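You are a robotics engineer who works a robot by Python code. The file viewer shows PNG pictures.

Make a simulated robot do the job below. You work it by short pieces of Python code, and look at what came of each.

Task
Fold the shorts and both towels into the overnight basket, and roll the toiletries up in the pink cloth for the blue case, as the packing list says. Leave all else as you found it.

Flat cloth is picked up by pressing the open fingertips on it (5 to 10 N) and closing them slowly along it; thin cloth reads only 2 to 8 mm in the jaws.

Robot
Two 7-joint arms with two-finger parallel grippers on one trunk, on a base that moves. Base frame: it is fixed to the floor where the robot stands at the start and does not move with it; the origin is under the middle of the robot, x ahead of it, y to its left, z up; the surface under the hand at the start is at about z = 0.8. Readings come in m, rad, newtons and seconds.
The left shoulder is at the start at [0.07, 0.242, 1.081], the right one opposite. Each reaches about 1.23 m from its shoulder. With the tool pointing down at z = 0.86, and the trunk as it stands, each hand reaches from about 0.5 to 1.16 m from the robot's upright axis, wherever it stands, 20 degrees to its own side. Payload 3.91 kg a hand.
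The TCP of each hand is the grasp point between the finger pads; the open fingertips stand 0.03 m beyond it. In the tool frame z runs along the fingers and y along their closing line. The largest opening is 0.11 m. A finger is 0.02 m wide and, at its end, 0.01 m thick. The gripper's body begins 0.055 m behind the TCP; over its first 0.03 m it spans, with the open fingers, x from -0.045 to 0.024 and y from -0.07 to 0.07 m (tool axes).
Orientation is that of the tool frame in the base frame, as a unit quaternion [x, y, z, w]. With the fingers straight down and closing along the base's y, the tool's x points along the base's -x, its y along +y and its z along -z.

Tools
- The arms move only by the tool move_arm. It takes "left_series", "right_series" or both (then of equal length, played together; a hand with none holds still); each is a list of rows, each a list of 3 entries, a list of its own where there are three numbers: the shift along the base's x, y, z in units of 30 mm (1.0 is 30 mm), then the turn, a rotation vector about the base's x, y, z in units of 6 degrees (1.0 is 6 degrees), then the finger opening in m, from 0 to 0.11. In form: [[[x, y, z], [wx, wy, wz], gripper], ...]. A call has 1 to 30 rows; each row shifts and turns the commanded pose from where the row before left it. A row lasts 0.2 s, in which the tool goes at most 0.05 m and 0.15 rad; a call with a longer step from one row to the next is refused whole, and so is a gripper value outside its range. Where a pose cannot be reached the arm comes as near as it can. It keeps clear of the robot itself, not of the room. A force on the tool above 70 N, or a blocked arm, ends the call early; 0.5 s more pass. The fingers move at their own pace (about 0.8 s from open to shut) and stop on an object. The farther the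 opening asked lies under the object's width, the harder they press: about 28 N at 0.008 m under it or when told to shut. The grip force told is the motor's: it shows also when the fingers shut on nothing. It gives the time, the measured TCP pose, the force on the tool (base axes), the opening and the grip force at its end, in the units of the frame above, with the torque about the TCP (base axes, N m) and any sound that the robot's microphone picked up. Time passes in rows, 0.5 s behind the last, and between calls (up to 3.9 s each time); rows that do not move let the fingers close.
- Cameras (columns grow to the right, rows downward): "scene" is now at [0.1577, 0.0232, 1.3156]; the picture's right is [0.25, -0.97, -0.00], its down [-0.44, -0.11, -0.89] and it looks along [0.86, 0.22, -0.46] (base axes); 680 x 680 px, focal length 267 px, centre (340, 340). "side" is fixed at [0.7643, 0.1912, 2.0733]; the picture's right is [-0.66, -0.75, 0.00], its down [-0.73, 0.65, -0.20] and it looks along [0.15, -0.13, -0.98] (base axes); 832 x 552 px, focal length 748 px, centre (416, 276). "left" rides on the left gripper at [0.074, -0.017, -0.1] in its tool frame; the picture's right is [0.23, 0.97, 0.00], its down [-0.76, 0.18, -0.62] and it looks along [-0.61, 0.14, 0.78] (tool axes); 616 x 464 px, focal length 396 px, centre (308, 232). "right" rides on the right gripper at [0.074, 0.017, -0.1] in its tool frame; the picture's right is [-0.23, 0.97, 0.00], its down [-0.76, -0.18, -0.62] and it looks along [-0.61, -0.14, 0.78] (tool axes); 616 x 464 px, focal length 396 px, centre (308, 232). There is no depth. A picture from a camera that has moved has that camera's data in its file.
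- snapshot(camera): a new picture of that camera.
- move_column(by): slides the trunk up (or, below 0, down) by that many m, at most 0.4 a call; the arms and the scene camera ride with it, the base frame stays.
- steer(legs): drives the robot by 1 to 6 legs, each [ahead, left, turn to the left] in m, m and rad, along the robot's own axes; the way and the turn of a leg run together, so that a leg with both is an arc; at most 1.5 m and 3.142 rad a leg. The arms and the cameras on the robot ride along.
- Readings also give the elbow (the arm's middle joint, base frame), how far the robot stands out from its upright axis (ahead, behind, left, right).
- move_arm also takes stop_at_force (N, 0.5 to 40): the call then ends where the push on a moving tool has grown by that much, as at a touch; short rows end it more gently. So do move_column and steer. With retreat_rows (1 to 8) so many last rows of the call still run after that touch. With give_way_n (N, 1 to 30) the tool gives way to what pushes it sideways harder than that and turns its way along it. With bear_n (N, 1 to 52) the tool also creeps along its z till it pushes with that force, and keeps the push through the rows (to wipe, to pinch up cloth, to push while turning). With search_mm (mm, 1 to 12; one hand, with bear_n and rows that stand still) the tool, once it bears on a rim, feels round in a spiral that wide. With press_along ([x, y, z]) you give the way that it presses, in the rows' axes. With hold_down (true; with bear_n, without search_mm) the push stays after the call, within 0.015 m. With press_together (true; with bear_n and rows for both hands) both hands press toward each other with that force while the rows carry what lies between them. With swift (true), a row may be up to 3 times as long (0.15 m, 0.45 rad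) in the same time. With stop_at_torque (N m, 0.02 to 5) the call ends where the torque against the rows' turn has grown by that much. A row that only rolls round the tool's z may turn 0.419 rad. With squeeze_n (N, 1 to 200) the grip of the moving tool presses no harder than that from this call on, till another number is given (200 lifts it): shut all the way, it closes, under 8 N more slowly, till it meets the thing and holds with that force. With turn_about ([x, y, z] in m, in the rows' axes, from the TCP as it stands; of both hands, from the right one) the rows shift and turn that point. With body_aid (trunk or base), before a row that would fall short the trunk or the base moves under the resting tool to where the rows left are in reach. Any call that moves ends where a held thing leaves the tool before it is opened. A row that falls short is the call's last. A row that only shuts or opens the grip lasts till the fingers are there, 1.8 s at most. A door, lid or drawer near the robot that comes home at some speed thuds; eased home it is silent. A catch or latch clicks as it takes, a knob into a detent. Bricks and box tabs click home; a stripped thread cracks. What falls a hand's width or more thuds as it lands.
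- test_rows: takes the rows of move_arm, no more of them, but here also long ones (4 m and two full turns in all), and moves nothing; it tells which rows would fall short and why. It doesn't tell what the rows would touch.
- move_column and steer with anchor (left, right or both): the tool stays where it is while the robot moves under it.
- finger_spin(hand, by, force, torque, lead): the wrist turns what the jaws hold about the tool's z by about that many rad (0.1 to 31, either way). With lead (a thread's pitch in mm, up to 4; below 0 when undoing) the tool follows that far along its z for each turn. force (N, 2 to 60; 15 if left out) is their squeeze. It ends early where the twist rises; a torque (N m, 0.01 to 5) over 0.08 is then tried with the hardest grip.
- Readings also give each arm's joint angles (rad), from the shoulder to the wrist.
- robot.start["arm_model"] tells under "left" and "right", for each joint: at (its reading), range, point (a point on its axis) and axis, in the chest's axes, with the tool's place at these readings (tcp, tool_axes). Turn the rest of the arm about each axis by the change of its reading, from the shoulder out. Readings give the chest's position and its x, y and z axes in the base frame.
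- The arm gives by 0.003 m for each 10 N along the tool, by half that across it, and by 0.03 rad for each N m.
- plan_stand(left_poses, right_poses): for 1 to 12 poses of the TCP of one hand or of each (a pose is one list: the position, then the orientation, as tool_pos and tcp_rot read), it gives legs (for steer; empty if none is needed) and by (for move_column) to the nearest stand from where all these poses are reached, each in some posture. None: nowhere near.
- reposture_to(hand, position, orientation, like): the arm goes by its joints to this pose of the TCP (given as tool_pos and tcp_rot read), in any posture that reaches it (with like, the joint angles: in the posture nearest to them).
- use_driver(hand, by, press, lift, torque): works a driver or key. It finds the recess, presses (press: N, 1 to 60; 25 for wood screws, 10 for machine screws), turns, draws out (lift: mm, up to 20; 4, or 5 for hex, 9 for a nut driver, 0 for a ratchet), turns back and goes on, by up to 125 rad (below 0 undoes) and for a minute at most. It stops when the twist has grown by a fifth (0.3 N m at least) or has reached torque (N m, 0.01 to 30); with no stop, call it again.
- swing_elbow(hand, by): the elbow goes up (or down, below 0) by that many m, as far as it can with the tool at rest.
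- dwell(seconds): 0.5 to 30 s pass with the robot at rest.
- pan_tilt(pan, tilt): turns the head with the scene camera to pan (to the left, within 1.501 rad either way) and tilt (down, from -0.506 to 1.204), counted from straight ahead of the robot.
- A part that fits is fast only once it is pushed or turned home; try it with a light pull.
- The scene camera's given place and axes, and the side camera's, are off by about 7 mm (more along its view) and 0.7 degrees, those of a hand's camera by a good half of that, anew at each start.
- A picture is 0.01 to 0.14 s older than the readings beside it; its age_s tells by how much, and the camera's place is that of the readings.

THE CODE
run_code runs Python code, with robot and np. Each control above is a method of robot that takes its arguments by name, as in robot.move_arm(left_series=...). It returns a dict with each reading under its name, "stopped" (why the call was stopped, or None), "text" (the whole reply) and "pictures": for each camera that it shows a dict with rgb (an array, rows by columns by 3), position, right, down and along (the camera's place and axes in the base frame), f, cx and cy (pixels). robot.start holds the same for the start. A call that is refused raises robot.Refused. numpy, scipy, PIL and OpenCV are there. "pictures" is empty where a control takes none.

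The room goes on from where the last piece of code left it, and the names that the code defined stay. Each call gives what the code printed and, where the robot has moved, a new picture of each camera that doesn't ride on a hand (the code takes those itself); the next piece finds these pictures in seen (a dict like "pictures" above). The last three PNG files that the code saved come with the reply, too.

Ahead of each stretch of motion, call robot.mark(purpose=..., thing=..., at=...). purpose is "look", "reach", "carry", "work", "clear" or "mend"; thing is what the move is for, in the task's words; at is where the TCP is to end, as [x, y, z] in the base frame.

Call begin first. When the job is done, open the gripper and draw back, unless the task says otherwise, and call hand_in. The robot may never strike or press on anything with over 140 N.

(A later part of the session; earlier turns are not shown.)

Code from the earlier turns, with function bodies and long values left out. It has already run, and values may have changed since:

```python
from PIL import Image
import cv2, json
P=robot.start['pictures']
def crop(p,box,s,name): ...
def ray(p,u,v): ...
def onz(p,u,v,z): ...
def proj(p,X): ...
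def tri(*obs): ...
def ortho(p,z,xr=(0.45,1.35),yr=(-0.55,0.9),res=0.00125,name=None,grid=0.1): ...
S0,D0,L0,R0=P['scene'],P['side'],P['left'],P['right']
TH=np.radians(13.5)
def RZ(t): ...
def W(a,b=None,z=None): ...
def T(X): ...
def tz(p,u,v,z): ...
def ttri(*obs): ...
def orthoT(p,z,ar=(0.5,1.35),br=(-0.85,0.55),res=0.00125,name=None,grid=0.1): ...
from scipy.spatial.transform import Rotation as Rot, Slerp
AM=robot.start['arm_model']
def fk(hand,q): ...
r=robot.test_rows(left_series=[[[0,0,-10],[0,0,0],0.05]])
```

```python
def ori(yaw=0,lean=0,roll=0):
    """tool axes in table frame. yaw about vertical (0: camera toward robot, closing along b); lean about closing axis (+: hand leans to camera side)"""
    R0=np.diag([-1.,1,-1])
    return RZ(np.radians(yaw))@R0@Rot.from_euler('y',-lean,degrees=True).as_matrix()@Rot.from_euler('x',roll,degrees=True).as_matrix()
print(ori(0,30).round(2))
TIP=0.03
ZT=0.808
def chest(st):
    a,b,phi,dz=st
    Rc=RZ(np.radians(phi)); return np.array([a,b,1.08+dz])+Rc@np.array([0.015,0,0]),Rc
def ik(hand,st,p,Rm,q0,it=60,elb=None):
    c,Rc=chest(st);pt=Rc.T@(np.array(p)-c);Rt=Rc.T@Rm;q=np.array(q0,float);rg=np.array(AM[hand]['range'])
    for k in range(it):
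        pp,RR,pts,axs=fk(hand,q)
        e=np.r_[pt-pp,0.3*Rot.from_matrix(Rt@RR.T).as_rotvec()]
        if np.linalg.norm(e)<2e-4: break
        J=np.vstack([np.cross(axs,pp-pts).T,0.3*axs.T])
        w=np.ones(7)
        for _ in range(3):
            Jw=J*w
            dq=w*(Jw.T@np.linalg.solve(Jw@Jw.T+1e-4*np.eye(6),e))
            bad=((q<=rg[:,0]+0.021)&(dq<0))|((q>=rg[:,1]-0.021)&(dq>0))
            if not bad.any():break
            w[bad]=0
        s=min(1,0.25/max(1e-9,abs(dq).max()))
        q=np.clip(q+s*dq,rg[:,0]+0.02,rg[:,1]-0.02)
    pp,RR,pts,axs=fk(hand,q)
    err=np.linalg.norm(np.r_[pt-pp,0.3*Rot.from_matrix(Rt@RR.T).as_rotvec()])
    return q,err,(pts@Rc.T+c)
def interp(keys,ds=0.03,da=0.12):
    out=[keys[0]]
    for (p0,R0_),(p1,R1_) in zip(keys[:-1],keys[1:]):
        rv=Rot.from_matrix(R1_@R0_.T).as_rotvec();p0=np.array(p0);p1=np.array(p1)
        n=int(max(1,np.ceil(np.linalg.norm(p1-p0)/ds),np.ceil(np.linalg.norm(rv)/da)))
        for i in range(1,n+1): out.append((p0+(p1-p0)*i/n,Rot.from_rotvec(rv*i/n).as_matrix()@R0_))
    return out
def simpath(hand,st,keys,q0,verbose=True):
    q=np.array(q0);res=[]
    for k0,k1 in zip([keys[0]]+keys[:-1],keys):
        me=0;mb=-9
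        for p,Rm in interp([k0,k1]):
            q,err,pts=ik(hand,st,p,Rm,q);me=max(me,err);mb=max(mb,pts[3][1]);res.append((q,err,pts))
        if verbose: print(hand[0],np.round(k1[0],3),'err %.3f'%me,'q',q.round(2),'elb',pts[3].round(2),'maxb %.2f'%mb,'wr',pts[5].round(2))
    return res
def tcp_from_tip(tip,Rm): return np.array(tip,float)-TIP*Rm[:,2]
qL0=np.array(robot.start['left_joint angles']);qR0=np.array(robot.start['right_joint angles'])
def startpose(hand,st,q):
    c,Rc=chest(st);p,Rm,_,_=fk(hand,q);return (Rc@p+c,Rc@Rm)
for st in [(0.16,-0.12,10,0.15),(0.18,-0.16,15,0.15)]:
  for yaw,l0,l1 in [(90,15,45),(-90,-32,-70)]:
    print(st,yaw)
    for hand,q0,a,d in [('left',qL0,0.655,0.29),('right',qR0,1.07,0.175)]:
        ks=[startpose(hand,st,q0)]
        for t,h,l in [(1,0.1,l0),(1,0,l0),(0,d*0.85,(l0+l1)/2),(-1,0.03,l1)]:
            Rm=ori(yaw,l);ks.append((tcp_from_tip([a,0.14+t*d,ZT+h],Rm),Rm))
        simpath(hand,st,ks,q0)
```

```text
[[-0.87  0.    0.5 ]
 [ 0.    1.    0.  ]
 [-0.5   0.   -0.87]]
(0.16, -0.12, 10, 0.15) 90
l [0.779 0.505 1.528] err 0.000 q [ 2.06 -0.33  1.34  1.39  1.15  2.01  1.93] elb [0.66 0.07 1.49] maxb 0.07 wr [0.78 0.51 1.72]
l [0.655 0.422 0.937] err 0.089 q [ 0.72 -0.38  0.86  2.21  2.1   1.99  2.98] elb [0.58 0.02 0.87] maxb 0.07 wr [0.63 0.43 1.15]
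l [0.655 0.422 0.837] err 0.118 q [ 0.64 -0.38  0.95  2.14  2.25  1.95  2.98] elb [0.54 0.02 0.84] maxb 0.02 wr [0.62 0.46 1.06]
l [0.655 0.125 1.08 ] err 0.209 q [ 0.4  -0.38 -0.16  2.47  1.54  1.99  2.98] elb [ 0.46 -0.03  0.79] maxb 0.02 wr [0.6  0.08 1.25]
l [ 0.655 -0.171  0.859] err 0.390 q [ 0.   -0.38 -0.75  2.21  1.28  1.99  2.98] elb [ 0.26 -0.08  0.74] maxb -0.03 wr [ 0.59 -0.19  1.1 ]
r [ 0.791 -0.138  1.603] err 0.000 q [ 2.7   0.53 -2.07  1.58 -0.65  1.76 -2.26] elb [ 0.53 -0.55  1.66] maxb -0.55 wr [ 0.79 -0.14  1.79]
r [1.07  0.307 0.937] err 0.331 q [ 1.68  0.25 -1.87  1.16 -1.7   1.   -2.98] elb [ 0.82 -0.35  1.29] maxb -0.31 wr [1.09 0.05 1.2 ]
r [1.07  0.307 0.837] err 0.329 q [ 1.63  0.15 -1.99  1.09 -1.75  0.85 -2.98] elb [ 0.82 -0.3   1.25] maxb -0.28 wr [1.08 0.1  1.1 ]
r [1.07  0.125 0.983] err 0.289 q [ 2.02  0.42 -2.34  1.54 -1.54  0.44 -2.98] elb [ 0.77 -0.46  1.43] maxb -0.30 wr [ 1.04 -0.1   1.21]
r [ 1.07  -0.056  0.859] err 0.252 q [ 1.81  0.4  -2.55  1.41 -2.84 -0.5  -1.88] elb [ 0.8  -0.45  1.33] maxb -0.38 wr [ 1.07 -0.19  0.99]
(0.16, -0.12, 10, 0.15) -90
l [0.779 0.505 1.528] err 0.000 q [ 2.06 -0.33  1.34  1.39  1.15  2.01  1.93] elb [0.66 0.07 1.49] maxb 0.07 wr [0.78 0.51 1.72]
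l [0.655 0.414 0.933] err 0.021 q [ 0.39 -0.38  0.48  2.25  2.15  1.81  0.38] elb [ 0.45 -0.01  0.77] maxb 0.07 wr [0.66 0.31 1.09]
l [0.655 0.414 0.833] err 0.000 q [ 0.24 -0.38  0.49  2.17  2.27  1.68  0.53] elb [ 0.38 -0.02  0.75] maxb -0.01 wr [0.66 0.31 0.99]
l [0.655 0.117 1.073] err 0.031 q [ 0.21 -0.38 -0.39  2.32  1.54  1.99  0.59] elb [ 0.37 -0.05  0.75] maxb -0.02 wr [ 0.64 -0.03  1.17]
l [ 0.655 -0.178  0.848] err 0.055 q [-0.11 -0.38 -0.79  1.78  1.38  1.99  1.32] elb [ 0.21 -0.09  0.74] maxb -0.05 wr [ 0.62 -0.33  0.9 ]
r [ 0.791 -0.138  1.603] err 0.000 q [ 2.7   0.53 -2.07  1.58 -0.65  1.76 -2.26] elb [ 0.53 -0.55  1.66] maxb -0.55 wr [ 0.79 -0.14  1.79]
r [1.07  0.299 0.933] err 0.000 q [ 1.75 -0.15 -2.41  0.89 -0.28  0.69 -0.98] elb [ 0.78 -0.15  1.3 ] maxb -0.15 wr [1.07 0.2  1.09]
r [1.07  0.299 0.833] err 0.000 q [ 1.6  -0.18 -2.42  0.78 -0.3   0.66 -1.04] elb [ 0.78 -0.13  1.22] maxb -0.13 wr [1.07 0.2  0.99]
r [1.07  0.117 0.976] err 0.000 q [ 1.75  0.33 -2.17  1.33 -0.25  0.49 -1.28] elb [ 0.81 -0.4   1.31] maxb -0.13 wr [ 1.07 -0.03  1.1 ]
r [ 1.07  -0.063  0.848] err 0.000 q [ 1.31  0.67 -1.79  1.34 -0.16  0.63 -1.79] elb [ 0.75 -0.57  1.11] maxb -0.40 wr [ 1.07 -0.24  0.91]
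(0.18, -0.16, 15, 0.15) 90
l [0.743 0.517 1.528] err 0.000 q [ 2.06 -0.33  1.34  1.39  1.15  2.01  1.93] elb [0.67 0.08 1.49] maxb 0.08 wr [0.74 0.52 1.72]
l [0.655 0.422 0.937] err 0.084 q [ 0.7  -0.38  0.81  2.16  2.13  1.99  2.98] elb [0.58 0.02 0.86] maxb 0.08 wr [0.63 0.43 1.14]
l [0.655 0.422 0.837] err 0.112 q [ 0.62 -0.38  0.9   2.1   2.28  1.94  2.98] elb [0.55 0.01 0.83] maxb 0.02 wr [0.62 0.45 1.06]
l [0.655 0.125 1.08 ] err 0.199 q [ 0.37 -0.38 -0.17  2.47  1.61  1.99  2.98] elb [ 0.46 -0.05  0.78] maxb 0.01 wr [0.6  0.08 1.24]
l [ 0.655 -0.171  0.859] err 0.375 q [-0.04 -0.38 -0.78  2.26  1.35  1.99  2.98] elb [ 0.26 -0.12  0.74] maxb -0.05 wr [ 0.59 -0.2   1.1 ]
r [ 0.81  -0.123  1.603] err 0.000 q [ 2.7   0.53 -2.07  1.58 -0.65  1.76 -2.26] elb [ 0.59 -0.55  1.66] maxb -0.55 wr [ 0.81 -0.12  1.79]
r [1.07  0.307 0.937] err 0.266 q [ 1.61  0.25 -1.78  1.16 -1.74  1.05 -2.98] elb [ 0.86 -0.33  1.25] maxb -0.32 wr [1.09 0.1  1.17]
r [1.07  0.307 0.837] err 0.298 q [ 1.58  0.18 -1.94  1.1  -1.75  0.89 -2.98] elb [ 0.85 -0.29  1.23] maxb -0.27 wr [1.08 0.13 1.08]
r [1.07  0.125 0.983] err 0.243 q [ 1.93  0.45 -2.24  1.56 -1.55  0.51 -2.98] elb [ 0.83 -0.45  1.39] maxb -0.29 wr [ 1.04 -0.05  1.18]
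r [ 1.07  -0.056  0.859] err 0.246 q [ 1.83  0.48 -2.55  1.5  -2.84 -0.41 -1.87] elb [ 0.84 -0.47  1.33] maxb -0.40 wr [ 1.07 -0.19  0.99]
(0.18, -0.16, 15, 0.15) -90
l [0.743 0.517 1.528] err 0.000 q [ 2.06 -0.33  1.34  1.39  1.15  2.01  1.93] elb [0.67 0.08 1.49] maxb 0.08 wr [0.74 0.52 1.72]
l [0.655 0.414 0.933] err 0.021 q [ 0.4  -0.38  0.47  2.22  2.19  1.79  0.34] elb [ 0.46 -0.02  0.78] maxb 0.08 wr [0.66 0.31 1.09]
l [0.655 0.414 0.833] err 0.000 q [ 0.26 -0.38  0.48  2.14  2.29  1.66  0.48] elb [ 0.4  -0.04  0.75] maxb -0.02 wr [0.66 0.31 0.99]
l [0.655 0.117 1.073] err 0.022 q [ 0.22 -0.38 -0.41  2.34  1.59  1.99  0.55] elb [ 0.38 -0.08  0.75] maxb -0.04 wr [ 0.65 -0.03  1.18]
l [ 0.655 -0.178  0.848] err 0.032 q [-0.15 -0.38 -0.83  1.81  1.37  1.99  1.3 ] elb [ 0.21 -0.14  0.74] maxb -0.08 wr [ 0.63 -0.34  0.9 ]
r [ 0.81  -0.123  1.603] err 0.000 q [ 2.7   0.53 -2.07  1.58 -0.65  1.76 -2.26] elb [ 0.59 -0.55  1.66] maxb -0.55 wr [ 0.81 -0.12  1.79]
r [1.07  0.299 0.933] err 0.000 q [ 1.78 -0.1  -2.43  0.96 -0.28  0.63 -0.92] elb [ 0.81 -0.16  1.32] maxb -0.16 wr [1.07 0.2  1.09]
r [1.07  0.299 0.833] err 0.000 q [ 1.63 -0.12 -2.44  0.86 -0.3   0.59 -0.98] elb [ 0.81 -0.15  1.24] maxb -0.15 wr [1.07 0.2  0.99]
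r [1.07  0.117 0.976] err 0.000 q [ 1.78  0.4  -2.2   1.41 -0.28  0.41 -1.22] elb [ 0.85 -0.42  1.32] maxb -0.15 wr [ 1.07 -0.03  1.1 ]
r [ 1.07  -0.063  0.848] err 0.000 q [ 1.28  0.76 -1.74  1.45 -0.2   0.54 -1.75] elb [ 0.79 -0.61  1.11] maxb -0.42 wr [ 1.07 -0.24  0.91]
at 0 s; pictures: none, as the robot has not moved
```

```python
def swivel(hand,pts):
    s=pts[1];w=pts[5];e=pts[3];n=(w-s)/np.linalg.norm(w-s)
    up=np.array([0,0,1.])-n[2]*n;up/=np.linalg.norm(up);out=np.cross(up,n)*(1 if hand=='left' else -1)
    return np.degrees(np.arctan2((e-s)@out,(e-s)@up))   # 0 elbow up, 90 out, 180 down
def iks(hand,st,p,Rm,sw,q0=None,it=80):
    c,Rc=chest(st);pt=Rc.T@(np.array(p)-c);Rt=Rc.T@Rm;rg=np.array(AM[hand]['range'])
    sg=1 if hand=='left' else -1
    q=np.array(q0 if q0 is not None else [1.8,0.6,sg*2.0,1.6,sg*0.4,0.5,sg*2.0],float)
    for k in range(it):
        pp,RR,pts,axs=fk(hand,q);s0=swivel(hand,pts)
        e=np.r_[pt-pp,0.3*Rot.from_matrix(Rt@RR.T).as_rotvec(),0.2*np.radians((sw-s0+180)%360-180)]
        if np.linalg.norm(e)<3e-4: break
        Js=np.zeros(7)
        for j in range(4):
            pj=pts.copy();d=1e-4
            for m in (3,5):
                if m>j: pj[m]=pts[m]+d*np.cross(axs[j],pts[m]-pts[j])
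            Js[j]=np.radians(swivel(hand,pj)-s0)/d
        J=np.vstack([np.cross(axs,pp-pts).T,0.3*axs.T,0.2*Js])
        dq=J.T@np.linalg.solve(J@J.T+1e-4*np.eye(7),e)
        q=q+dq*min(1,0.3/max(1e-9,abs(dq).max()));q[3]=max(q[3],0.16)
    q=(q+np.pi)%(2*np.pi)-np.pi
    if q[0]<-2:q[0]+=2*np.pi
    marg=min((q-rg[:,0]).min(),(rg[:,1]-q).min())
    return q,np.linalg.norm(e),marg,pts@Rc.T+c
def sweep(hand,st,p,Rm,sws=(0,20,40,60,80,100)):
    s=''
    for sw in sws:
        q,e,m,pts=iks(hand,st,p,Rm,sw)
        s+=' | %3d '%sw+('m%.2f e(%.2f %.2f %.2f)'%(m,*pts[3]) if e<2e-3 else 'unreach')
    return s
for st in [(0.14,-0.1,10,0.15),(0.18,-0.2,25,0.15),(0.16,-0.15,15,0.3)]:
  for yaw,l0,l1 in [(-90,-32,-70)]:
    print(st,yaw)
    for hand,q0,a,d in [('left',qL0,0.655,0.29),('right',qR0,1.07,0.175)]:
        for t,h,l in [(1,0,l0),(0,d*0.85,(l0+l1)/2),(-1,0.03,l1)]:
            Rm=ori(yaw,l);p=tcp_from_tip([a,0.14+t*d,ZT+h],Rm)
            print(hand[0],t,sweep(hand,st,p,Rm))
print(swivel('left',fk('left',qL0)[2]),swivel('right',fk('right',qR0)[2]))
```

```text
(0.14, -0.1, 10, 0.15) -90
l 1  |   0 m-0.50 e(0.62 0.30 1.49) |  20 m-0.47 e(0.56 0.44 1.47) |  40 m-0.24 e(0.49 0.56 1.40) |  60 m0.11 e(0.41 0.63 1.30) |  80 m0.31 e(0.34 0.66 1.17) | 100 m0.08 e(0.28 0.64 1.03)
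l 0  |   0 m-0.12 e(0.48 0.03 1.66) |  20 m0.03 e(0.54 0.18 1.63) |  40 m-0.06 e(0.58 0.31 1.55) |  60 m-0.11 e(0.61 0.41 1.43) |  80 m-0.26 e(0.62 0.46 1.29) | 100 m-0.59 e(0.60 0.46 1.13)
l -1  |   0 m-0.50 e(0.53 -0.23 1.38) |  20 m-0.29 e(0.61 -0.14 1.36) |  40 m-0.10 e(0.67 -0.05 1.31) |  60 m-0.11 e(0.70 0.04 1.22) |  80 m-0.36 e(0.70 0.10 1.12) | 100 m-0.62 e(0.66 0.14 1.01)
r 1  |   0 m-0.53 e(0.71 -0.03 1.26) |  20 m-0.21 e(0.74 -0.08 1.25) |  40 m0.11 e(0.76 -0.12 1.22) |  60 m0.31 e(0.77 -0.15 1.18) |  80 m0.36 e(0.77 -0.18 1.13) | 100 m0.37 e(0.76 -0.18 1.08)
r 0  |   0 m-0.50 e(0.73 -0.15 1.44) |  20 m-0.21 e(0.76 -0.25 1.42) |  40 m0.08 e(0.78 -0.33 1.37) |  60 m0.41 e(0.79 -0.39 1.30) |  80 m0.78 e(0.79 -0.43 1.21) | 100 m0.84 e(0.77 -0.43 1.11)
r -1  |   0 m-0.56 e(0.79 -0.27 1.33) |  20 m-0.30 e(0.79 -0.37 1.31) |  40 m0.02 e(0.78 -0.45 1.26) |  60 m0.38 e(0.76 -0.52 1.19) |  80 m0.81 e(0.73 -0.55 1.11) | 100 m1.07 e(0.70 -0.56 1.02)
(0.18, -0.2, 25, 0.15) -90
l 1  |   0 m-0.56 e(0.57 0.27 1.49) |  20 m-0.39 e(0.50 0.39 1.46) |  40 m-0.14 e(0.42 0.49 1.40) |  60 m0.20 e(0.33 0.56 1.29) |  80 m0.40 e(0.27 0.58 1.17) | 100 m0.19 e(0.22 0.55 1.03)
l 0  |   0 m-0.06 e(0.47 -0.00 1.66) |  20 m0.08 e(0.50 0.15 1.63) |  40 m0.07 e(0.51 0.29 1.55) |  60 m0.07 e(0.52 0.39 1.43) |  80 m-0.24 e(0.52 0.44 1.29) | 100 m-0.55 e(0.51 0.44 1.13)
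l -1  |   0 m-0.59 e(0.55 -0.27 1.39) |  20 m-0.38 e(0.62 -0.17 1.37) |  40 m-0.19 e(0.67 -0.06 1.32) |  60 m-0.10 e(0.69 0.03 1.23) |  80 m-0.38 e(0.67 0.10 1.12) | 100 m-0.64 e(0.63 0.14 1.00)
r 1  |   0 m-0.52 e(0.77 -0.05 1.31) |  20 m-0.21 e(0.81 -0.10 1.30) |  40 m0.10 e(0.84 -0.16 1.26) |  60 m0.42 e(0.86 -0.20 1.21) |  80 m0.61 e(0.86 -0.23 1.14) | 100 m0.62 e(0.85 -0.24 1.07)
r 0  |   0 m-0.56 e(0.78 -0.17 1.48) |  20 m-0.29 e(0.83 -0.27 1.46) |  40 m0.00 e(0.86 -0.37 1.40) |  60 m0.35 e(0.88 -0.44 1.32) |  80 m0.77 e(0.88 -0.48 1.21) | 100 m1.02 e(0.87 -0.49 1.10)
r -1  |   0 m-0.50 e(0.86 -0.28 1.37) |  20 m-0.39 e(0.88 -0.40 1.35) |  40 m-0.07 e(0.88 -0.50 1.30) |  60 m0.33 e(0.86 -0.58 1.21) |  80 m0.86 e(0.82 -0.63 1.11) | 100 m0.98 e(0.78 -0.64 1.01)
(0.16, -0.15, 15, 0.3) -90
l 1  |   0 m-0.53 e(0.66 0.31 1.50) |  20 m-0.40 e(0.59 0.44 1.48) |  40 m-0.13 e(0.50 0.53 1.42) |  60 m0.25 e(0.41 0.59 1.33) |  80 m0.41 e(0.32 0.60 1.23) | 100 m0.21 e(0.24 0.57 1.11)
l 0  |   0 m-0.22 e(0.60 -0.02 1.69) |  20 m-0.11 e(0.63 0.13 1.66) |  40 m-0.09 e(0.64 0.27 1.59) |  60 m-0.12 e(0.63 0.38 1.48) |  80 m-0.16 e(0.59 0.44 1.35) | 100 m-0.45 e(0.54 0.46 1.20)
l -1  |   0 m-0.61 e(0.56 -0.27 1.40) |  20 m-0.39 e(0.63 -0.18 1.38) |  40 m-0.19 e(0.67 -0.09 1.34) |  60 m-0.01 e(0.69 -0.00 1.26) |  80 m-0.24 e(0.67 0.07 1.18) | 100 m-0.47 e(0.62 0.11 1.09)
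r 1  |   0 m-0.51 e(0.72 -0.06 1.25) |  20 m-0.30 e(0.73 -0.08 1.24) |  40 m0.03 e(0.74 -0.10 1.23) |  60 m0.23 e(0.75 -0.11 1.21) |  80 m0.26 e(0.74 -0.13 1.19) | 100 m0.27 e(0.74 -0.13 1.17)
r 0  |   0 m-0.54 e(0.78 -0.15 1.49) |  20 m-0.25 e(0.82 -0.24 1.47) |  40 m0.06 e(0.83 -0.32 1.43) |  60 m0.39 e(0.84 -0.39 1.36) |  80 m0.75 e(0.82 -0.43 1.28) | 100 m0.85 e(0.80 -0.44 1.19)
r -1  |   0 m-0.58 e(0.83 -0.28 1.35) |  20 m-0.27 e(0.84 -0.37 1.34) |  40 m0.06 e(0.83 -0.44 1.30) |  60 m0.43 e(0.80 -0.50 1.24) |  80 m0.85 e(0.76 -0.54 1.17) | 100 m1.02 e(0.72 -0.55 1.10)
-89.77197086975269 56.544550109166934
at 0 s; pictures: none, as the robot has not moved
```

```python
# closed-form-ish sweep: arm (q1..q4) from wrist point and swivel, wrist by Euler angles
Z={h:fk(h,np.zeros(7)) for h in ('left','right')}
L1=np.hypot(0.54,0.042);L2=np.hypot(0.5,0.032);A1=np.arctan2(0.042,0.54);A2=np.arctan2(0.032,0.5)
def ana(hand,st,p,Rm,sw):
    """returns list of (q,margin,elbow,wrist,shoulder) in table frame"""
    sg=1 if hand=='left' else -1
    c,Rc=chest(st);pt=Rc.T@(np.array(p)-c);Rt=Rc.T@Rm;rg=np.array(AM[hand]['range'])
    s=np.array([0.06,0.2425*sg,0.001]);w=pt-0.19*Rt[:,2];d=np.linalg.norm(w-s)
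    if d>L1+L2-0.004 or d<0.3: return []
    n=(w-s)/d;up=np.array([0,0,1.])-n[2]*n;up/=np.linalg.norm(up);out=np.cross(up,n)*sg
    x=(d*d+L1*L1-L2*L2)/(2*d);r=np.sqrt(L1*L1-x*x);ed=np.cos(np.radians(sw))*up+np.sin(np.radians(sw))*out
    e=s+x*n+r*ed
    bend=np.arccos(np.clip((e-s)@(w-e)/L1/L2,-1,1));q4=bend+A1+A2
    ax=np.cross(e-s,w-e);ax/=np.linalg.norm(ax)      # elbow axis (-y at zero)
    u=Rot.from_rotvec(-ax*A1).apply((e-s)/L1)        # upper arm direction (-z at zero)
    R3=np.stack([np.cross(-ax,-u),-ax,-u],1)
    sols=[]
    a1,a2,a3=Rot.from_matrix(R3).as_euler('YXZ')
    R4=R3@Rot.from_euler('y',-q4).as_matrix();Rw=R4.T@Rt@np.diag([-1.,1,-1])
    b1,b2,b3=Rot.from_matrix(Rw).as_euler('ZYZ')
    wrap=lambda t:(t+np.pi)%(2*np.pi)-np.pi
    for A in [(a1,a2,a3),(a1+np.pi,np.pi-a2,a3+np.pi)]:
        for B in [(b1,b2,b3),(b1+np.pi,-b2,b3+np.pi)]:
            q=wrap(np.array([-A[0],A[1]*sg,A[2]*sg,q4,B[0]*sg,-B[1],B[2]*sg]))
            m=min((q-rg[:,0]).min(),(rg[:,1]-q).min())
            sols.append((q,m,Rc@e+c,Rc@w+c,Rc@s+c))
    return sols
st=(0,0,0,0)
for h,q0 in (('left',qL0),('right',qR0)):
    p,Rm=startpose(h,st,q0);print(q0,[s[0].round(2) for s in ana(h,st,p,Rm,swivel(h,fk(h,q0)[2])) if s[1]>-0.1])
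WALL=0.465
def clear(s,e,w):
    pts=np.r_[np.linspace(s,e,8),np.linspace(e,w,8)];rad=np.r_[np.full(8,0.08),np.linspace(0.075,0.055,8)]
    cw=(WALL-pts[:,1]-rad).min()
    dz=np.maximum(pts[:,2]-0.82,0)+np.maximum(0.74-pts[:,2],0);da=np.maximum(0.57-pts[:,0],0)
    ct=(np.hypot(dz,da)-rad).min()
    return min(cw,ct)
def ranges(hand,st,p,Rm,mm=0.05,cc=0.02):
    out={}
    for sw in range(-170,190,10):
        for i,(q,m,e,w,s) in enumerate(ana(hand,st,p,Rm,sw)):
            if m>mm and clear(s,e,w)>cc: out.setdefault('%s%s'%('u' if i<2 else 'v','+' if q[5]>0 else '-'),[]).append(sw)
    def cmp(l):
        o=[];a=l[0];b=a
        for x in l[1:]:
            if x==b+10:b=x
            else:o.append('%d..%d'%(a,b));a=b=x
        return ','.join(o+['%d..%d'%(a,b)])
    return ' '.join(k+':'+cmp(v) for k,v in out.items())
for st in [(0.1,-0.05,0,0.1),(0.15,-0.05,0,0.35),(0.12,-0.2,25,0.25),(0.15,-0.3,35,0.1),(0.15,-0.3,35,0.3),(0.2,-0.35,45,0.2),(0.2,-0.35,45,0.35)]:
  for yaw,l0,l1 in [(-90,-32,-60),(90,15,45)]:
    o=[]
    for hand,a,d in [('left',0.655,0.29)]:
        for t,h,l in [(1,0,l0),(0,d*0.85,(l0+l1)/2),(-1,0.03,l1)]:
            Rm=ori(yaw,l);p=tcp_from_tip([a,0.14+t*d,ZT+h],Rm)
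            o.append(ranges(hand,st,p,Rm))
    print(st,yaw,' | '.join(o))
```

```text
[ 2.063 -0.328  1.339  1.388  1.15   2.011  1.932] [array([ 2.07, -0.34,  1.34,  1.38, -1.99, -2.02, -1.2 ]), array([ 2.07, -0.34,  1.34,  1.38,  1.16,  2.02,  1.94])]
[ 2.705  0.531 -2.073  1.576 -0.654  1.761 -2.258] [array([ 2.72,  0.54, -2.07,  1.57,  2.49, -1.77,  0.88]), array([ 2.72,  0.54, -2.07,  1.57, -0.66,  1.77, -2.26]), array([-0.42,  2.6 ,  1.07,  1.57,  2.49, -1.77,  0.88]), array([-0.42,  2.6 ,  1.07,  1.57, -0.66,  1.77, -2.26])]
(0.1, -0.05, 0, 0.1) -90  | u-:30..40 u+:30..30 | u-:40..50
(0.1, -0.05, 0, 0.1) 90  |  | u+:30..70 u-:70..70
(0.15, -0.05, 0, 0.35) -90 u-:-170..-160,160..180 u+:-170..-160,170..180 | u-:50..50 u+:50..50 | u-:60..70 u+:60..70
(0.15, -0.05, 0, 0.35) 90 u-:-170..-160,160..180 u+:-170..-160 |  | u-:50..80 u+:50..90
(0.12, -0.2, 25, 0.25) -90 u-:-170..-160,140..180 u+:-170..-160,170..180 | u-:30..50 u+:30..50 | 
(0.12, -0.2, 25, 0.25) 90 u-:-170..-160,150..180 u+:-170..-160 | u-:30..40 u+:30..40 | u+:60..80
(0.15, -0.3, 35, 0.1) -90 u-:130..130,170..180 u+:170..180 | u-:20..60 u+:20..60 | 
(0.15, -0.3, 35, 0.1) 90  | u-:30..60 u+:30..60 | u+:50..70
(0.15, -0.3, 35, 0.3) -90 u-:-170..-160,120..180 u+:-170..-160,170..180 | u-:-170..-170,40..70 u+:-170..-170,40..70 | u-:-160..-160 u+:-160..-160
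(0.15, -0.3, 35, 0.3) 90 u-:-170..-150,120..180 u+:-170..-150,120..140 | u-:40..60 u+:40..60 | u-:-160..-160 u+:-160..-160,60..80
(0.2, -0.35, 45, 0.2) -90 u-:-170..-160,110..180 u+:-170..-160,110..120,180..180 | u-:20..70 u+:20..70 | u-:-170..-160 u+:-170..-160
(0.2, -0.35, 45, 0.2) 90 u-:-170..-160,110..180 u+:-170..-160,110..140 | u-:30..70 u+:30..70 | u-:-160..-160 u+:-160..-160,60..70
(0.2, -0.35, 45, 0.35) -90 u-:-170..-160,50..50,80..180 u+:-170..-160,50..50,80..110,180..180 | u-:-170..-170,40..80,180..180 u+:-170..-170,40..80,180..180 | u-:-170..-150 u+:-170..-150
(0.2, -0.35, 45, 0.35) 90 u-:-170..-150,90..180 u+:-170..-150,90..140 | u-:40..100 u+:40..100 | u-:-170..-150,80..90 u+:-170..-150,70..90
at 0 s; pictures: none, as the robot has not moved
```

```python
for st in [(0.08,0.0,0,0.1),(0.12,0.0,0,0.25),(0.1,0.0,-12,0.15),(0.14,-0.05,0,0.2),(0.14,-0.05,10,0.2)]:
  print(st)
  for hand,a,d,opts in [('right',0.655,0.29,[(-90,-32,-65),(90,15,45)]),('left',1.07,0.175,[(-90,0,-50),(90,-15,45),(0,0,0)])]:
    for yaw,l0,l1 in opts:
        o=[]
        for t,h,l in [(1,0,l0),(0,d*0.85,(l0+l1)/2),(-1,0.03,l1)]:
            Rm=ori(yaw,l);p=tcp_from_tip([a,0.14+t*d,ZT+h],Rm)
            o.append(ranges(hand,st,p,Rm))
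        print('  ',hand,yaw,' | '.join(o))
```

```text
(0.08, 0.0, 0, 0.1)
   right -90 u+:40..110 u-:50..80 | u-:30..60 u+:30..120 | v-:40..40 v+:40..40 u+:60..120 u-:80..120
   right 90 u-:50..120 | u-:20..20,40..130 u+:20..50 | v-:40..40 v+:40..50 u-:60..160 u+:60..160
   left -90 u-:-140..-130,-50..-40 u+:-140..-130,-50..-40 | u-:40..100 u+:40..100 | u-:40..150 u+:40..110
   left 90 u-:-140..-110,-70..-40 u+:-140..-110,-70..-40 | u-:40..60 u+:40..60 | u-:40..120,160..160 u+:40..120,160..160
   left 0 u-:-140..-130,-50..-40 u+:-140..-130,-50..-40 | u-:40..40 u+:40..40 | u-:-170..-170,40..170 u+:40..160
(0.12, 0.0, 0, 0.25)
   right -90 u-:50..90,140..180 u+:50..180 | u-:40..80,140..180 u+:40..40,60..180 | u+:60..180 u-:80..180
   right 90 u-:60..170 u+:60..80,150..160 | u-:30..140 u+:40..70 | u-:60..170 u+:60..170
   left -90 u-:-170..-130,-50..-40,160..180 u+:-160..-130,-50..-40,160..160 | u-:-160..-160,40..60 u+:-160..-160,40..60 | 
   left 90 u-:-170..-110,-70..-40,170..180 u+:-140..-110,-70..-40,170..170 | u-:-160..-160,40..50,130..130 u+:-160..-160,40..50,130..130 | u-:50..160 u+:50..120,160..160
   left 0 u-:-170..-130,-50..-40,160..180 u+:-160..-130,-50..-40 | u-:40..40,140..150 u+:40..40,140..150 | u-:-170..-170,40..180 u+:40..160
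(0.1, 0.0, -12, 0.15)
   right -90 u+:80..120 | u-:20..60,160..170 u+:20..130,160..170 | u+:60..130 u-:80..130
   right 90 u-:110..120 | u-:10..20,40..130 u+:10..50 | u-:60..160 u+:60..160
   left -90 u-:-130..-40 u+:-130..-40 | u-:-150..-150,50..50 u+:-150..-150,50..50 | u-:-160..-160,40..70 u+:-160..-160,40..70
   left 90 u-:-130..-40 u+:-130..-40 |  | u-:-160..-160,40..80 u+:-160..-160,40..80
   left 0 u-:-130..-40 u+:-130..-40 | u-:-40..-40 u+:-40..-40 | u-:40..140 u+:40..140
(0.14, -0.05, 0, 0.2)
   right -90 u-:60..100,170..170 u+:60..130,170..170 | u-:30..90,170..180 u+:40..130,170..180 | u-:60..60,80..150 u+:60..150
   right 90 u-:70..130 u+:70..80 | u-:20..140 u+:20..100 | u-:60..170 u+:60..170
   left -90 u-:-150..-130,-50..-40 u+:-150..-130,-50..-40 | u-:40..60 u+:40..60 | u-:40..90 u+:40..90
   left 90 u-:-150..-110,-80..-40 u+:-140..-110,-80..-40 | u-:40..50 u+:40..50 | u-:40..90 u+:40..90
   left 0 u-:-150..-130,-50..-40 u+:-150..-130,-50..-40 |  | u-:-170..-170,40..170 u+:40..160
(0.14, -0.05, 10, 0.2)
   right -90 u-:40..110,180..180 u+:40..120 | u-:40..100 u+:40..40,60..130 | u+:60..150 u-:70..150
   right 90 u-:50..130 u+:50..100 | u-:30..130 u+:30..110 | u-:70..170 u+:70..170
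   left -90 u-:-170..-150,160..180 u+:-160..-150,160..160 | u-:40..110 u+:40..110 | u-:90..110 u+:90..110
   left 90 u-:-170..-140,-40..-40,160..180 u+:-140..-140,-40..-40,160..170 | u-:40..60,120..120 u+:40..60,120..120 | u-:60..140 u+:60..120
   left 0 u-:-170..-150,160..180 u+:-160..-150 | u-:40..50,140..140 u+:40..50,140..140 | u-:40..180 u+:40..160
at 0 s; pictures: none, as the robot has not moved
```

```python
def capsules(e,w,s,p,Rm):
    pts=np.r_[np.linspace(s,e,7),np.linspace(e,w,8),np.linspace(w,p-0.07*Rm[:,2],4),[p+Rm@[0.074,0,-0.1]]]
    rad=np.r_[np.full(7,0.08),np.linspace(0.075,0.055,8),np.full(4,0.06),0.03];return pts,rad
def armarm(c1,c2): return (np.linalg.norm(c1[0][:,None]-c2[0][None],axis=2)-c1[1][:,None]-c2[1][None]).min()
def best(hand,st,p,Rm,sws=range(40,110,10),br='+'):
    o=[]
    for sw in sws:
        for i,(q,m,e,w,s) in enumerate(ana(hand,st,p,Rm,sw)):
            if i<2 and (q[5]>0)==(br=='+') and m>0.05: o.append((sw,m,clear(s,e,w),capsules(e,w,s,p,Rm),q))
    return o
res=[]
import itertools
for st in itertools.product([0.14,0.2,0.25],[-0.15,-0.22,-0.3],[0,10,20,30],[0.1,0.2,0.3]):
  for ry,rl in [(-90,(-32,-62)),(90,(15,45))]:
    sc=[];info=[]
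    for t,h,f in [(1,0,0),(0.5,0.6,0.25),(0,0.85,0.5),(-1,0.1,1)]:
        RR=ori(ry,rl[0]+f*(rl[1]-rl[0]));pr=tcp_from_tip([0.655,0.14+t*0.29,ZT+h*0.29],RR)
        RL=ori(-90,0-50*f);pl=tcp_from_tip([1.07,0.14+t*0.175,ZT+h*0.175],RL)
        A=best('left',st,pl,RL);B=best('right',st,pr,RR)
        b=-1;bi=None
        for a_ in A:
            for b_ in B:
                v=min(a_[2],b_[2],armarm(a_[3],b_[3]),a_[1]/3,b_[1]/3)
                if v>b:b=v;bi=(a_[0],b_[0])
        sc.append(b);info.append(bi)
        if b<0:break
    res.append((min(sc),st,ry,np.round(sc,3),info))
res.sort(key=lambda r:-r[0])
for r in res[:14]:print(r)
```

```text
(np.float64(0.06409057257201535), (0.2, -0.22, 20, 0.3), -90, array([0.076, 0.08 , 0.1  , 0.064]), [(50, 90), (50, 50), (60, 80), (100, 70)])
(np.float64(0.06265532780501638), (0.25, -0.3, 30, 0.3), -90, array([0.065, 0.083, 0.091, 0.063]), [(50, 100), (50, 90), (60, 90), (100, 70)])
(np.float64(0.04694740973065372), (0.2, -0.3, 20, 0.2), -90, array([0.047, 0.063, 0.083, 0.063]), [(50, 100), (50, 50), (50, 50), (50, 70)])
(np.float64(0.04566347563508756), (0.2, -0.22, 20, 0.2), -90, array([0.046, 0.076, 0.082, 0.048]), [(50, 60), (50, 40), (50, 60), (60, 70)])
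(np.float64(0.04507709084797319), (0.14, -0.22, 10, 0.1), -90, array([0.045, 0.06 , 0.072, 0.059]), [(50, 100), (50, 40), (80, 40), (50, 80)])
(np.float64(0.04043015614423449), (0.14, -0.22, 10, 0.2), -90, array([0.04 , 0.074, 0.086, 0.065]), [(50, 100), (50, 50), (60, 50), (50, 70)])
(np.float64(0.03976115408460754), (0.25, -0.3, 20, 0.2), -90, array([0.04 , 0.072, 0.091, 0.041]), [(50, 100), (50, 50), (60, 60), (50, 70)])
(np.float64(0.03954334728145893), (0.14, -0.15, 10, 0.3), -90, array([0.04 , 0.064, 0.108, 0.046]), [(50, 80), (50, 50), (60, 70), (100, 60)])
(np.float64(0.03691699532342994), (0.14, -0.22, 20, 0.2), -90, array([0.054, 0.046, 0.057, 0.037]), [(50, 100), (50, 40), (50, 50), (100, 60)])
(np.float64(0.03579643486085615), (0.2, -0.22, 20, 0.3), 90, array([0.037, 0.062, 0.101, 0.036]), [(50, 90), (50, 80), (60, 50), (70, 90)])
(np.float64(0.03297093453451263), (0.2, -0.3, 20, 0.3), -90, array([0.033, 0.08 , 0.088, 0.065]), [(40, 100), (50, 80), (60, 70), (60, 70)])
(np.float64(0.03053516056432337), (0.14, -0.22, 20, 0.1), -90, array([0.046, 0.031, 0.039, 0.034]), [(50, 100), (40, 40), (90, 40), (60, 80)])
(np.float64(0.03051041225182067), (0.2, -0.3, 30, 0.2), -90, array([0.031, 0.04 , 0.055, 0.042]), [(40, 100), (40, 80), (40, 50), (90, 70)])
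(np.float64(0.029231295391797488), (0.25, -0.22, 20, 0.3), -90, array([0.029, 0.056, 0.08 , 0.065]), [(50, 70), (50, 50), (50, 80), (70, 70)])
at 0 s; pictures: none, as the robot has not moved
```

```python
from scipy.interpolate import PchipInterpolator
ST=dict(robot.start)
def upd(r):
    for k,v in r.items():
        if k not in('pictures',): ST[k]=v
    return r
def pose(h):
    return T(ST[h+'_tool_pos']), RZ(-TH)@Rot.from_quat(ST[h+'_tcp_rot']).as_matrix()
def tip(h):
    p,Rm=pose(h);return p+TIP*Rm[:,2]
def stand():
    x,y,hd=ST['robot x, y, heading'];p=T([x,y,0]);return (round(p[0],3),round(p[1],3),round(np.degrees(hd-TH),1),round(ST['chest position'][2]-1.08,3))
def show(r=None):
    if r is not None: upd(r);print('stopped:',r.get('stopped'),'t',r.get('time'), [l for l in r['text'].split('\n') if not any(l.startswith(k) for k in ('time','left_','right_','trunk travel','robot x','stands','chest','head'))])
    for h in('left','right'):
        p,Rm=pose(h);q=np.array(ST[h+'_joint angles'])
        print(h[0],'tip',tip(h).round(4),'z',Rm[:,2].round(2),'x',Rm[:,0].round(2),'w',ST[h+'_gripper_width'],'gf',ST[h+'_finger_force'],'F',T(ST[h+'_wrist_force']).round(1),'\n   elb',T(ST[h+'_elbow']).round(2),'sw %.0f'%swivel(h,fk(h,q)[2]),'q',q.round(2))
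    print('stand',stand())
def K(tp,Rm,g): return (tcp_from_tip(tp,Rm),Rm,g)
GC={'left':0.11,'right':0.11}
def mkpath(h,keys,ts,n):
    """keys: (tcp,R,grip) ; ts: their times 0..1 ; smooth, sampled in n rows"""
    p0,R0_=pose(h);ps=[p0]+[k[0] for k in keys];Rs=[R0_]+[k[1] for k in keys];gs=[GC[h]]+[k[2] for k in keys]
    tt=np.r_[0,ts];u=np.arange(1,n+1)/n
    u=0.55*u+0.45*(0.5-0.5*np.cos(np.pi*u))
    Pp=PchipInterpolator(tt,np.array(ps))(u);Rr=Slerp(tt,Rot.from_matrix(np.array(Rs)))(u).as_matrix();G=np.interp(u,tt,gs)
    return list(zip(Pp,Rr,G))
def torows(h,path,start=None):
    p,Rm=start if start is not None else pose(h);rows=[]
    for p1,R1,g in path:
        rows.append([(W(p1-p)/0.03).round(4).tolist(),(W(Rot.from_matrix(R1@Rm.T).as_rotvec())/np.radians(6)).round(4).tolist(),round(float(g),4)]);p,Rm=p1,R1
    return rows
def plan(left=None,right=None,v=0.2,w=0.6,n=None,hold=0):
    ks={h:k for h,k in(('left',left),('right',right)) if k}
    seg={}
    for h,k in ks.items():
        p,Rm=pose(h);d=[]
        for p1,R1,g in k:
            d.append(max(np.linalg.norm(p1-p)/v,Rot.from_matrix(R1@Rm.T).magnitude()/w,0.03));p,Rm=p1,R1
        seg[h]=np.array(d)
    if len(ks)==2 and len(left)==len(right):
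        m=np.maximum(seg['left'],seg['right']);seg={'left':m,'right':m}
    N=n or max(2,int(np.ceil(max(s.sum() for s in seg.values())/0.2)))
    while True:
        paths={h:mkpath(h,k,np.cumsum(seg[h])/seg[h].sum(),N) for h,k in ks.items()}
        rows={h:torows(h,paths[h]) for h in ks}
        if all(np.linalg.norm(r[0])*0.03<0.049 and np.linalg.norm(r[1])*np.radians(6)<0.147 for rr in rows.values() for r in rr):break
        N+=1
    for h in rows: rows[h]+= [[[0,0,0],[0,0,0],rows[h][-1][2]]]*hold
    return rows,paths
def test(rows):
    N=len(next(iter(rows.values())))
    if N>30:
        k=int(np.ceil(N/30));rr={}
        for h,r in rows.items():
            rr[h]=[]
            for i in range(0,N,k):
                c=r[i:i+k];Rr=Rot.identity()
                for x in c:Rr=Rot.from_rotvec(np.array(x[1])*np.radians(6))*Rr
                rr[h].append([np.sum([x[0] for x in c],0).tolist(),(Rr.as_rotvec()/np.radians(6)).tolist(),c[-1][2]])
        rows=rr
    return robot.test_rows(**{h+'_series':r for h,r in rows.items()})['text']
def run(rows,quiet=False,**kw):
    N=len(next(iter(rows.values())));k=int(np.ceil(N/30));m=int(np.ceil(N/k))
    for i in range(0,N,m):
        r=robot.move_arm(**{h+'_series':x[i:i+m] for h,x in rows.items()},**kw);upd(r)
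        for h,x in rows.items():GC[h]=x[i:i+m][-1][2]
        if r['stopped']:break
    if not quiet or r['stopped']:show(r)
    return r
def go(left=None,right=None,v=0.2,w=0.6,n=None,hold=0,quiet=False,force=False,**kw):
    rows,paths=plan(left,right,v,w,n,hold);t=test(rows)
    if t!='every row is in reach':
        print('TEST:',t)
        if not force: raise RuntimeError('not in reach')
    return run(rows,quiet,**kw)
def mark(purpose,thing,at): robot.mark(purpose=purpose,thing=thing,at=[round(float(x),3) for x in W(np.array(at,float))])
def snap(c,name=None,rot=False):
    p=robot.snapshot(camera=c)['pictures'][c]
    if name: Image.fromarray(p['rgb'][::-1,::-1] if rot else p['rgb']).save(name)
    return p
S1=(0.0,-0.25,-13.5,0.3)
p0,R0_=startpose('left',S1,qL0);print(p0)
out=[]
for a_,b_,z_ in itertools.product([0.8,0.9,0.98],[-0.25,-0.1,0.0],[1.2,1.35,1.5]):
  for yaw in (0,30,60):
    for sw in (50,70):
        Rm=ori(yaw,0);p=np.array([a_,b_,z_])
        for i,(q,m,e,w,s) in enumerate(ana('left',S1,p,Rm,sw)):
            if i<2 and m>0.1 and q[5]>0:
                c,Rc=chest(S1);dev=0;mb=-9;ma=-9;mz=9
                for u in np.linspace(0,1,21):
                    pp,RR,pts,_=fk('left',qL0+(q-qL0)*u);pp=Rc@pp+c;pts=pts@Rc.T+c
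                    d=(p-p0)/np.linalg.norm(p-p0);x=pp-p0;dev=max(dev,np.linalg.norm(x-np.clip(x@d,0,np.linalg.norm(p-p0))*d))
                    mb=max(mb,pp[1],pts[:,1].max());ma=max(ma,pp[0]);mz=min(mz,pp[2])
                out.append((round(dev,2),a_,b_,z_,yaw,sw,round(mb,2),round(ma,2),round(mz,2),q.round(2)))
out.sort(key=lambda x:x[0])
for o in out[:10]:print(o)
```

```text
[0.81748377 0.0765772  1.67831293]
(np.float64(0.62), 0.98, 0.0, 1.2, 0, 70, np.float64(0.27), np.float64(0.98), np.float64(1.21), array([ 1.92,  0.88, -2.12,  1.37, -1.29,  1.35, -2.5 ]))
(np.float64(0.62), 0.98, 0.0, 1.2, 30, 70, np.float64(0.27), np.float64(0.98), np.float64(1.21), array([ 1.92,  0.88, -2.12,  1.37, -1.29,  1.35, -1.98]))
(np.float64(0.62), 0.98, 0.0, 1.2, 60, 70, np.float64(0.27), np.float64(0.98), np.float64(1.21), array([ 1.92,  0.88, -2.12,  1.37, -1.29,  1.35, -1.46]))
(np.float64(0.63), 0.98, -0.1, 1.2, 0, 70, np.float64(0.22), np.float64(0.98), np.float64(1.21), array([ 1.88,  0.77, -2.06,  1.37, -1.29,  1.36, -2.39]))
(np.float64(0.63), 0.98, -0.1, 1.2, 30, 70, np.float64(0.22), np.float64(0.98), np.float64(1.21), array([ 1.88,  0.77, -2.06,  1.37, -1.29,  1.36, -1.87]))
(np.float64(0.63), 0.98, -0.1, 1.2, 60, 70, np.float64(0.22), np.float64(0.98), np.float64(1.21), array([ 1.88,  0.77, -2.06,  1.37, -1.29,  1.36, -1.34]))
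(np.float64(0.64), 0.98, -0.25, 1.2, 0, 70, np.float64(0.19), np.float64(0.98), np.float64(1.21), array([ 1.82,  0.56, -1.99,  1.28, -1.28,  1.37, -2.26]))
(np.float64(0.64), 0.98, -0.25, 1.2, 30, 70, np.float64(0.19), np.float64(0.98), np.float64(1.21), array([ 1.82,  0.56, -1.99,  1.28, -1.28,  1.37, -1.74]))
(np.float64(0.64), 0.98, -0.25, 1.2, 60, 70, np.float64(0.19), np.float64(0.98), np.float64(1.21), array([ 1.82,  0.56, -1.99,  1.28, -1.28,  1.37, -1.22]))
(np.float64(0.66), 0.9, -0.25, 1.2, 0, 70, np.float64(0.2), np.float64(0.9), np.float64(1.21), array([ 1.88,  0.65, -2.01,  1.53, -1.31,  1.33, -2.11]))
at 0 s; pictures: none, as the robot has not moved
```

```python
mark('reach','shorts',[0.83,0.10,1.67])
show(robot.move_column(by=0.3))
d=W([0,-0.22,0])
show(robot.steer(legs=[[float(d[0]),float(d[1]),0.0]]))
```

```text
stopped: None t 4.2 []
l tip [0.8275 0.3204 1.6353] z [-0.  0. -1.] x [-0.97  0.23  0.  ] w 0.1101 gf 0.0 F [-0.3  0.1 -0.1] 
   elb [ 0.54 -0.02  1.64] sw -90 q [ 2.06 -0.33  1.34  1.4   1.15  2.01  1.93]
r tip [ 0.5829 -0.2731  1.7089] z [-0.  0. -1.] x [-0.97  0.23  0.  ] w 0.1101 gf 0.0 F [ 0.1 -0.2 -0.1] 
   elb [ 0.17 -0.54  1.81] sw 56 q [ 2.71  0.53 -2.08  1.58 -0.65  1.76 -2.26]
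stand (np.float64(-0.002), np.float64(-0.003), np.float64(-13.7), 0.3)
stopped: None t 6.8 []
l tip [0.8258 0.0946 1.6366] z [-0.  0. -1.] x [-0.97  0.24  0.  ] w 0.1101 gf 0.0 F [ 0.2  0.1 -0.1] 
   elb [ 0.53 -0.25  1.64] sw -90 q [ 2.06 -0.33  1.34  1.4   1.15  2.01  1.93]
r tip [ 0.5802 -0.4987  1.709 ] z [-0.  0. -1.] x [-0.97  0.24  0.  ] w 0.1101 gf 0.0 F [ 0.1 -0.5  0.1] 
   elb [ 0.16 -0.76  1.81] sw 56 q [ 2.71  0.53 -2.08  1.58 -0.65  1.76 -2.26]
stand (np.float64(0.001), np.float64(-0.225), np.float64(-13.6), 0.3)
at 7 s; pictures: scene, side
```

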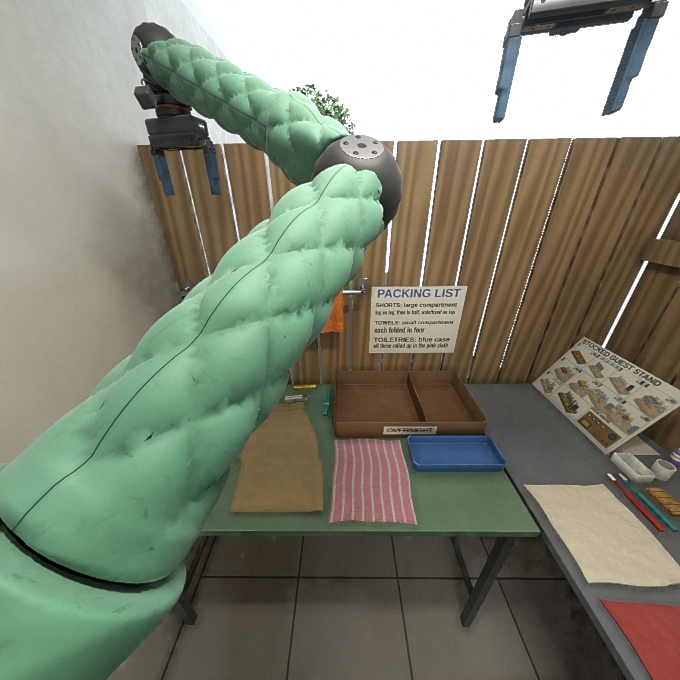

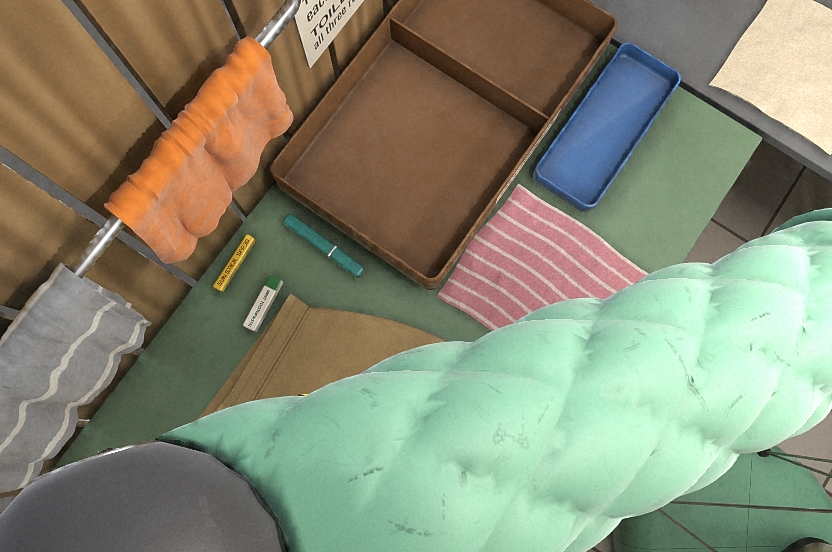

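```python
S1p=seen['scene'];L1p=snap('left','a.png',True);R1p=snap('right','b.png',True)
S2=(0.2,-0.22,20,0.3)
Rm2=ori(60,0);p2=np.array([0.97,-0.02,1.2])
sol=[s for i,s in enumerate(ana('left',S2,p2,Rm2,55)) if i<2 and s[0][5]>0][0];print(sol)
st=stand();Rd=RZ(np.radians(st[2]-20));p1=Rd@(p2-[0.2,-0.22,0])+[st[0],st[1],0];Rm1=Rd@Rm2
print(p1)
mark('reach','shorts',p1)
try:
    r=robot.reposture_to(hand='left',position=W(p1).tolist(),orientation=Rot.from_matrix(RZ(TH)@Rm1).as_quat().tolist(),like=sol[0].tolist());show(r)
except robot.Refused as e: print('refused',e)
```

```text
(array([ 1.99948452,  0.22876801, -2.13465842,  1.58149652, -1.11604909,
        1.14754464, -1.31100957]), np.float64(0.4309715753893997), array([0.62261945, 0.28541096, 1.58254844]), array([ 0.97, -0.02,  1.39]), array([0.18753706, 0.03352697, 1.381     ]))
[ 0.75302767 -0.48452724  1.2       ]
stopped: None t 16.5 []
l tip [ 0.7526 -0.4843  1.17  ] z [-0.  0. -1.] x [-0.89 -0.45  0.  ] w 0.1101 gf 0.1 F [ 0.2 -0.1 -0.6] 
   elb [ 0.63 -0.02  1.58] sw 57 q [ 1.98  0.24 -2.09  1.59 -1.16  1.18 -1.27]
r tip [ 0.5802 -0.4956  1.709 ] z [-0.  0. -1.] x [-0.97  0.24  0.  ] w 0.1101 gf 0.0 F [ 0.3  0.  -0.4] 
   elb [ 0.16 -0.76  1.81] sw 56 q [ 2.71  0.53 -2.08  1.58 -0.65  1.76 -2.26]
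stand (np.float64(0.001), np.float64(-0.225), np.float64(-13.6), 0.3)
at 16 s; pictures: scene, side, a.png, b.png
```

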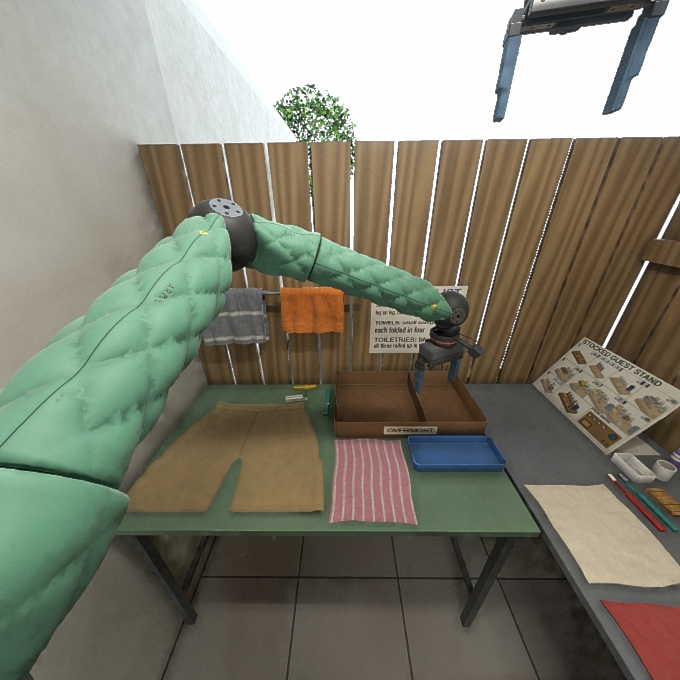

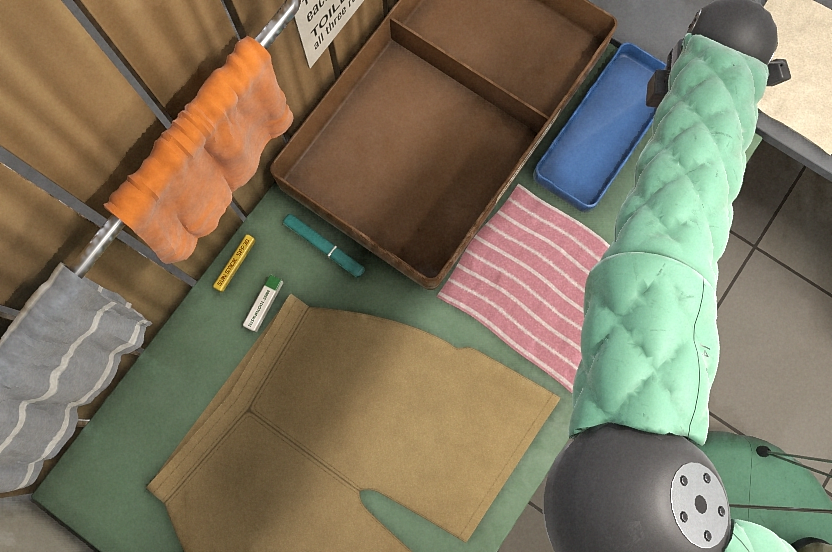

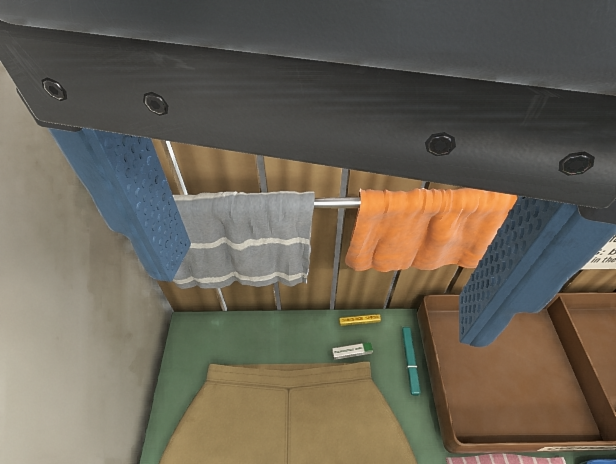

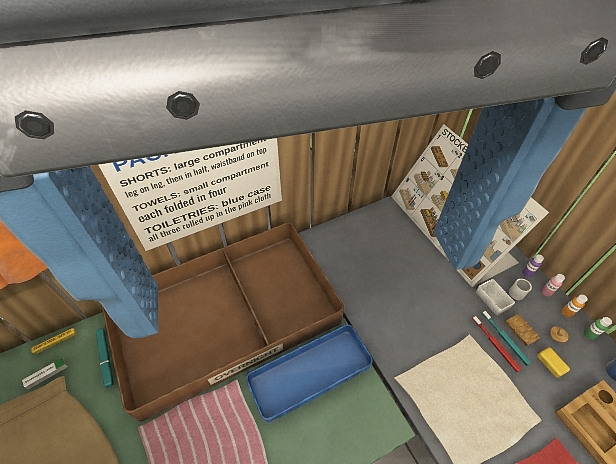

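```python
S2p=seen['scene'];L2p=snap('left')
orthoT(S2p,0.81,name='a.png');orthoT(L1p,0.81,name='b.png')
crop(S2p,(170,265,400,365),5,'c.png')
print('wall floor',tz(S2p,188,625,0),tz(S2p,155,678,0))
print('wall corner', [ (T(o+d*((1.25-T(o)[0])/T(d)[0]))).round(3) for o,d in [ray(S2p,138,146),ray(S2p,206,384)]])
```

```text
wall floor [ 0.6119  0.429  -0.    ] [0.4672 0.4807 0.    ]
wall corner [array([1.25 , 0.455, 1.787]), array([1.25 , 0.457, 0.802])]
at 16 s; pictures: a.png, b.png, c.png
```

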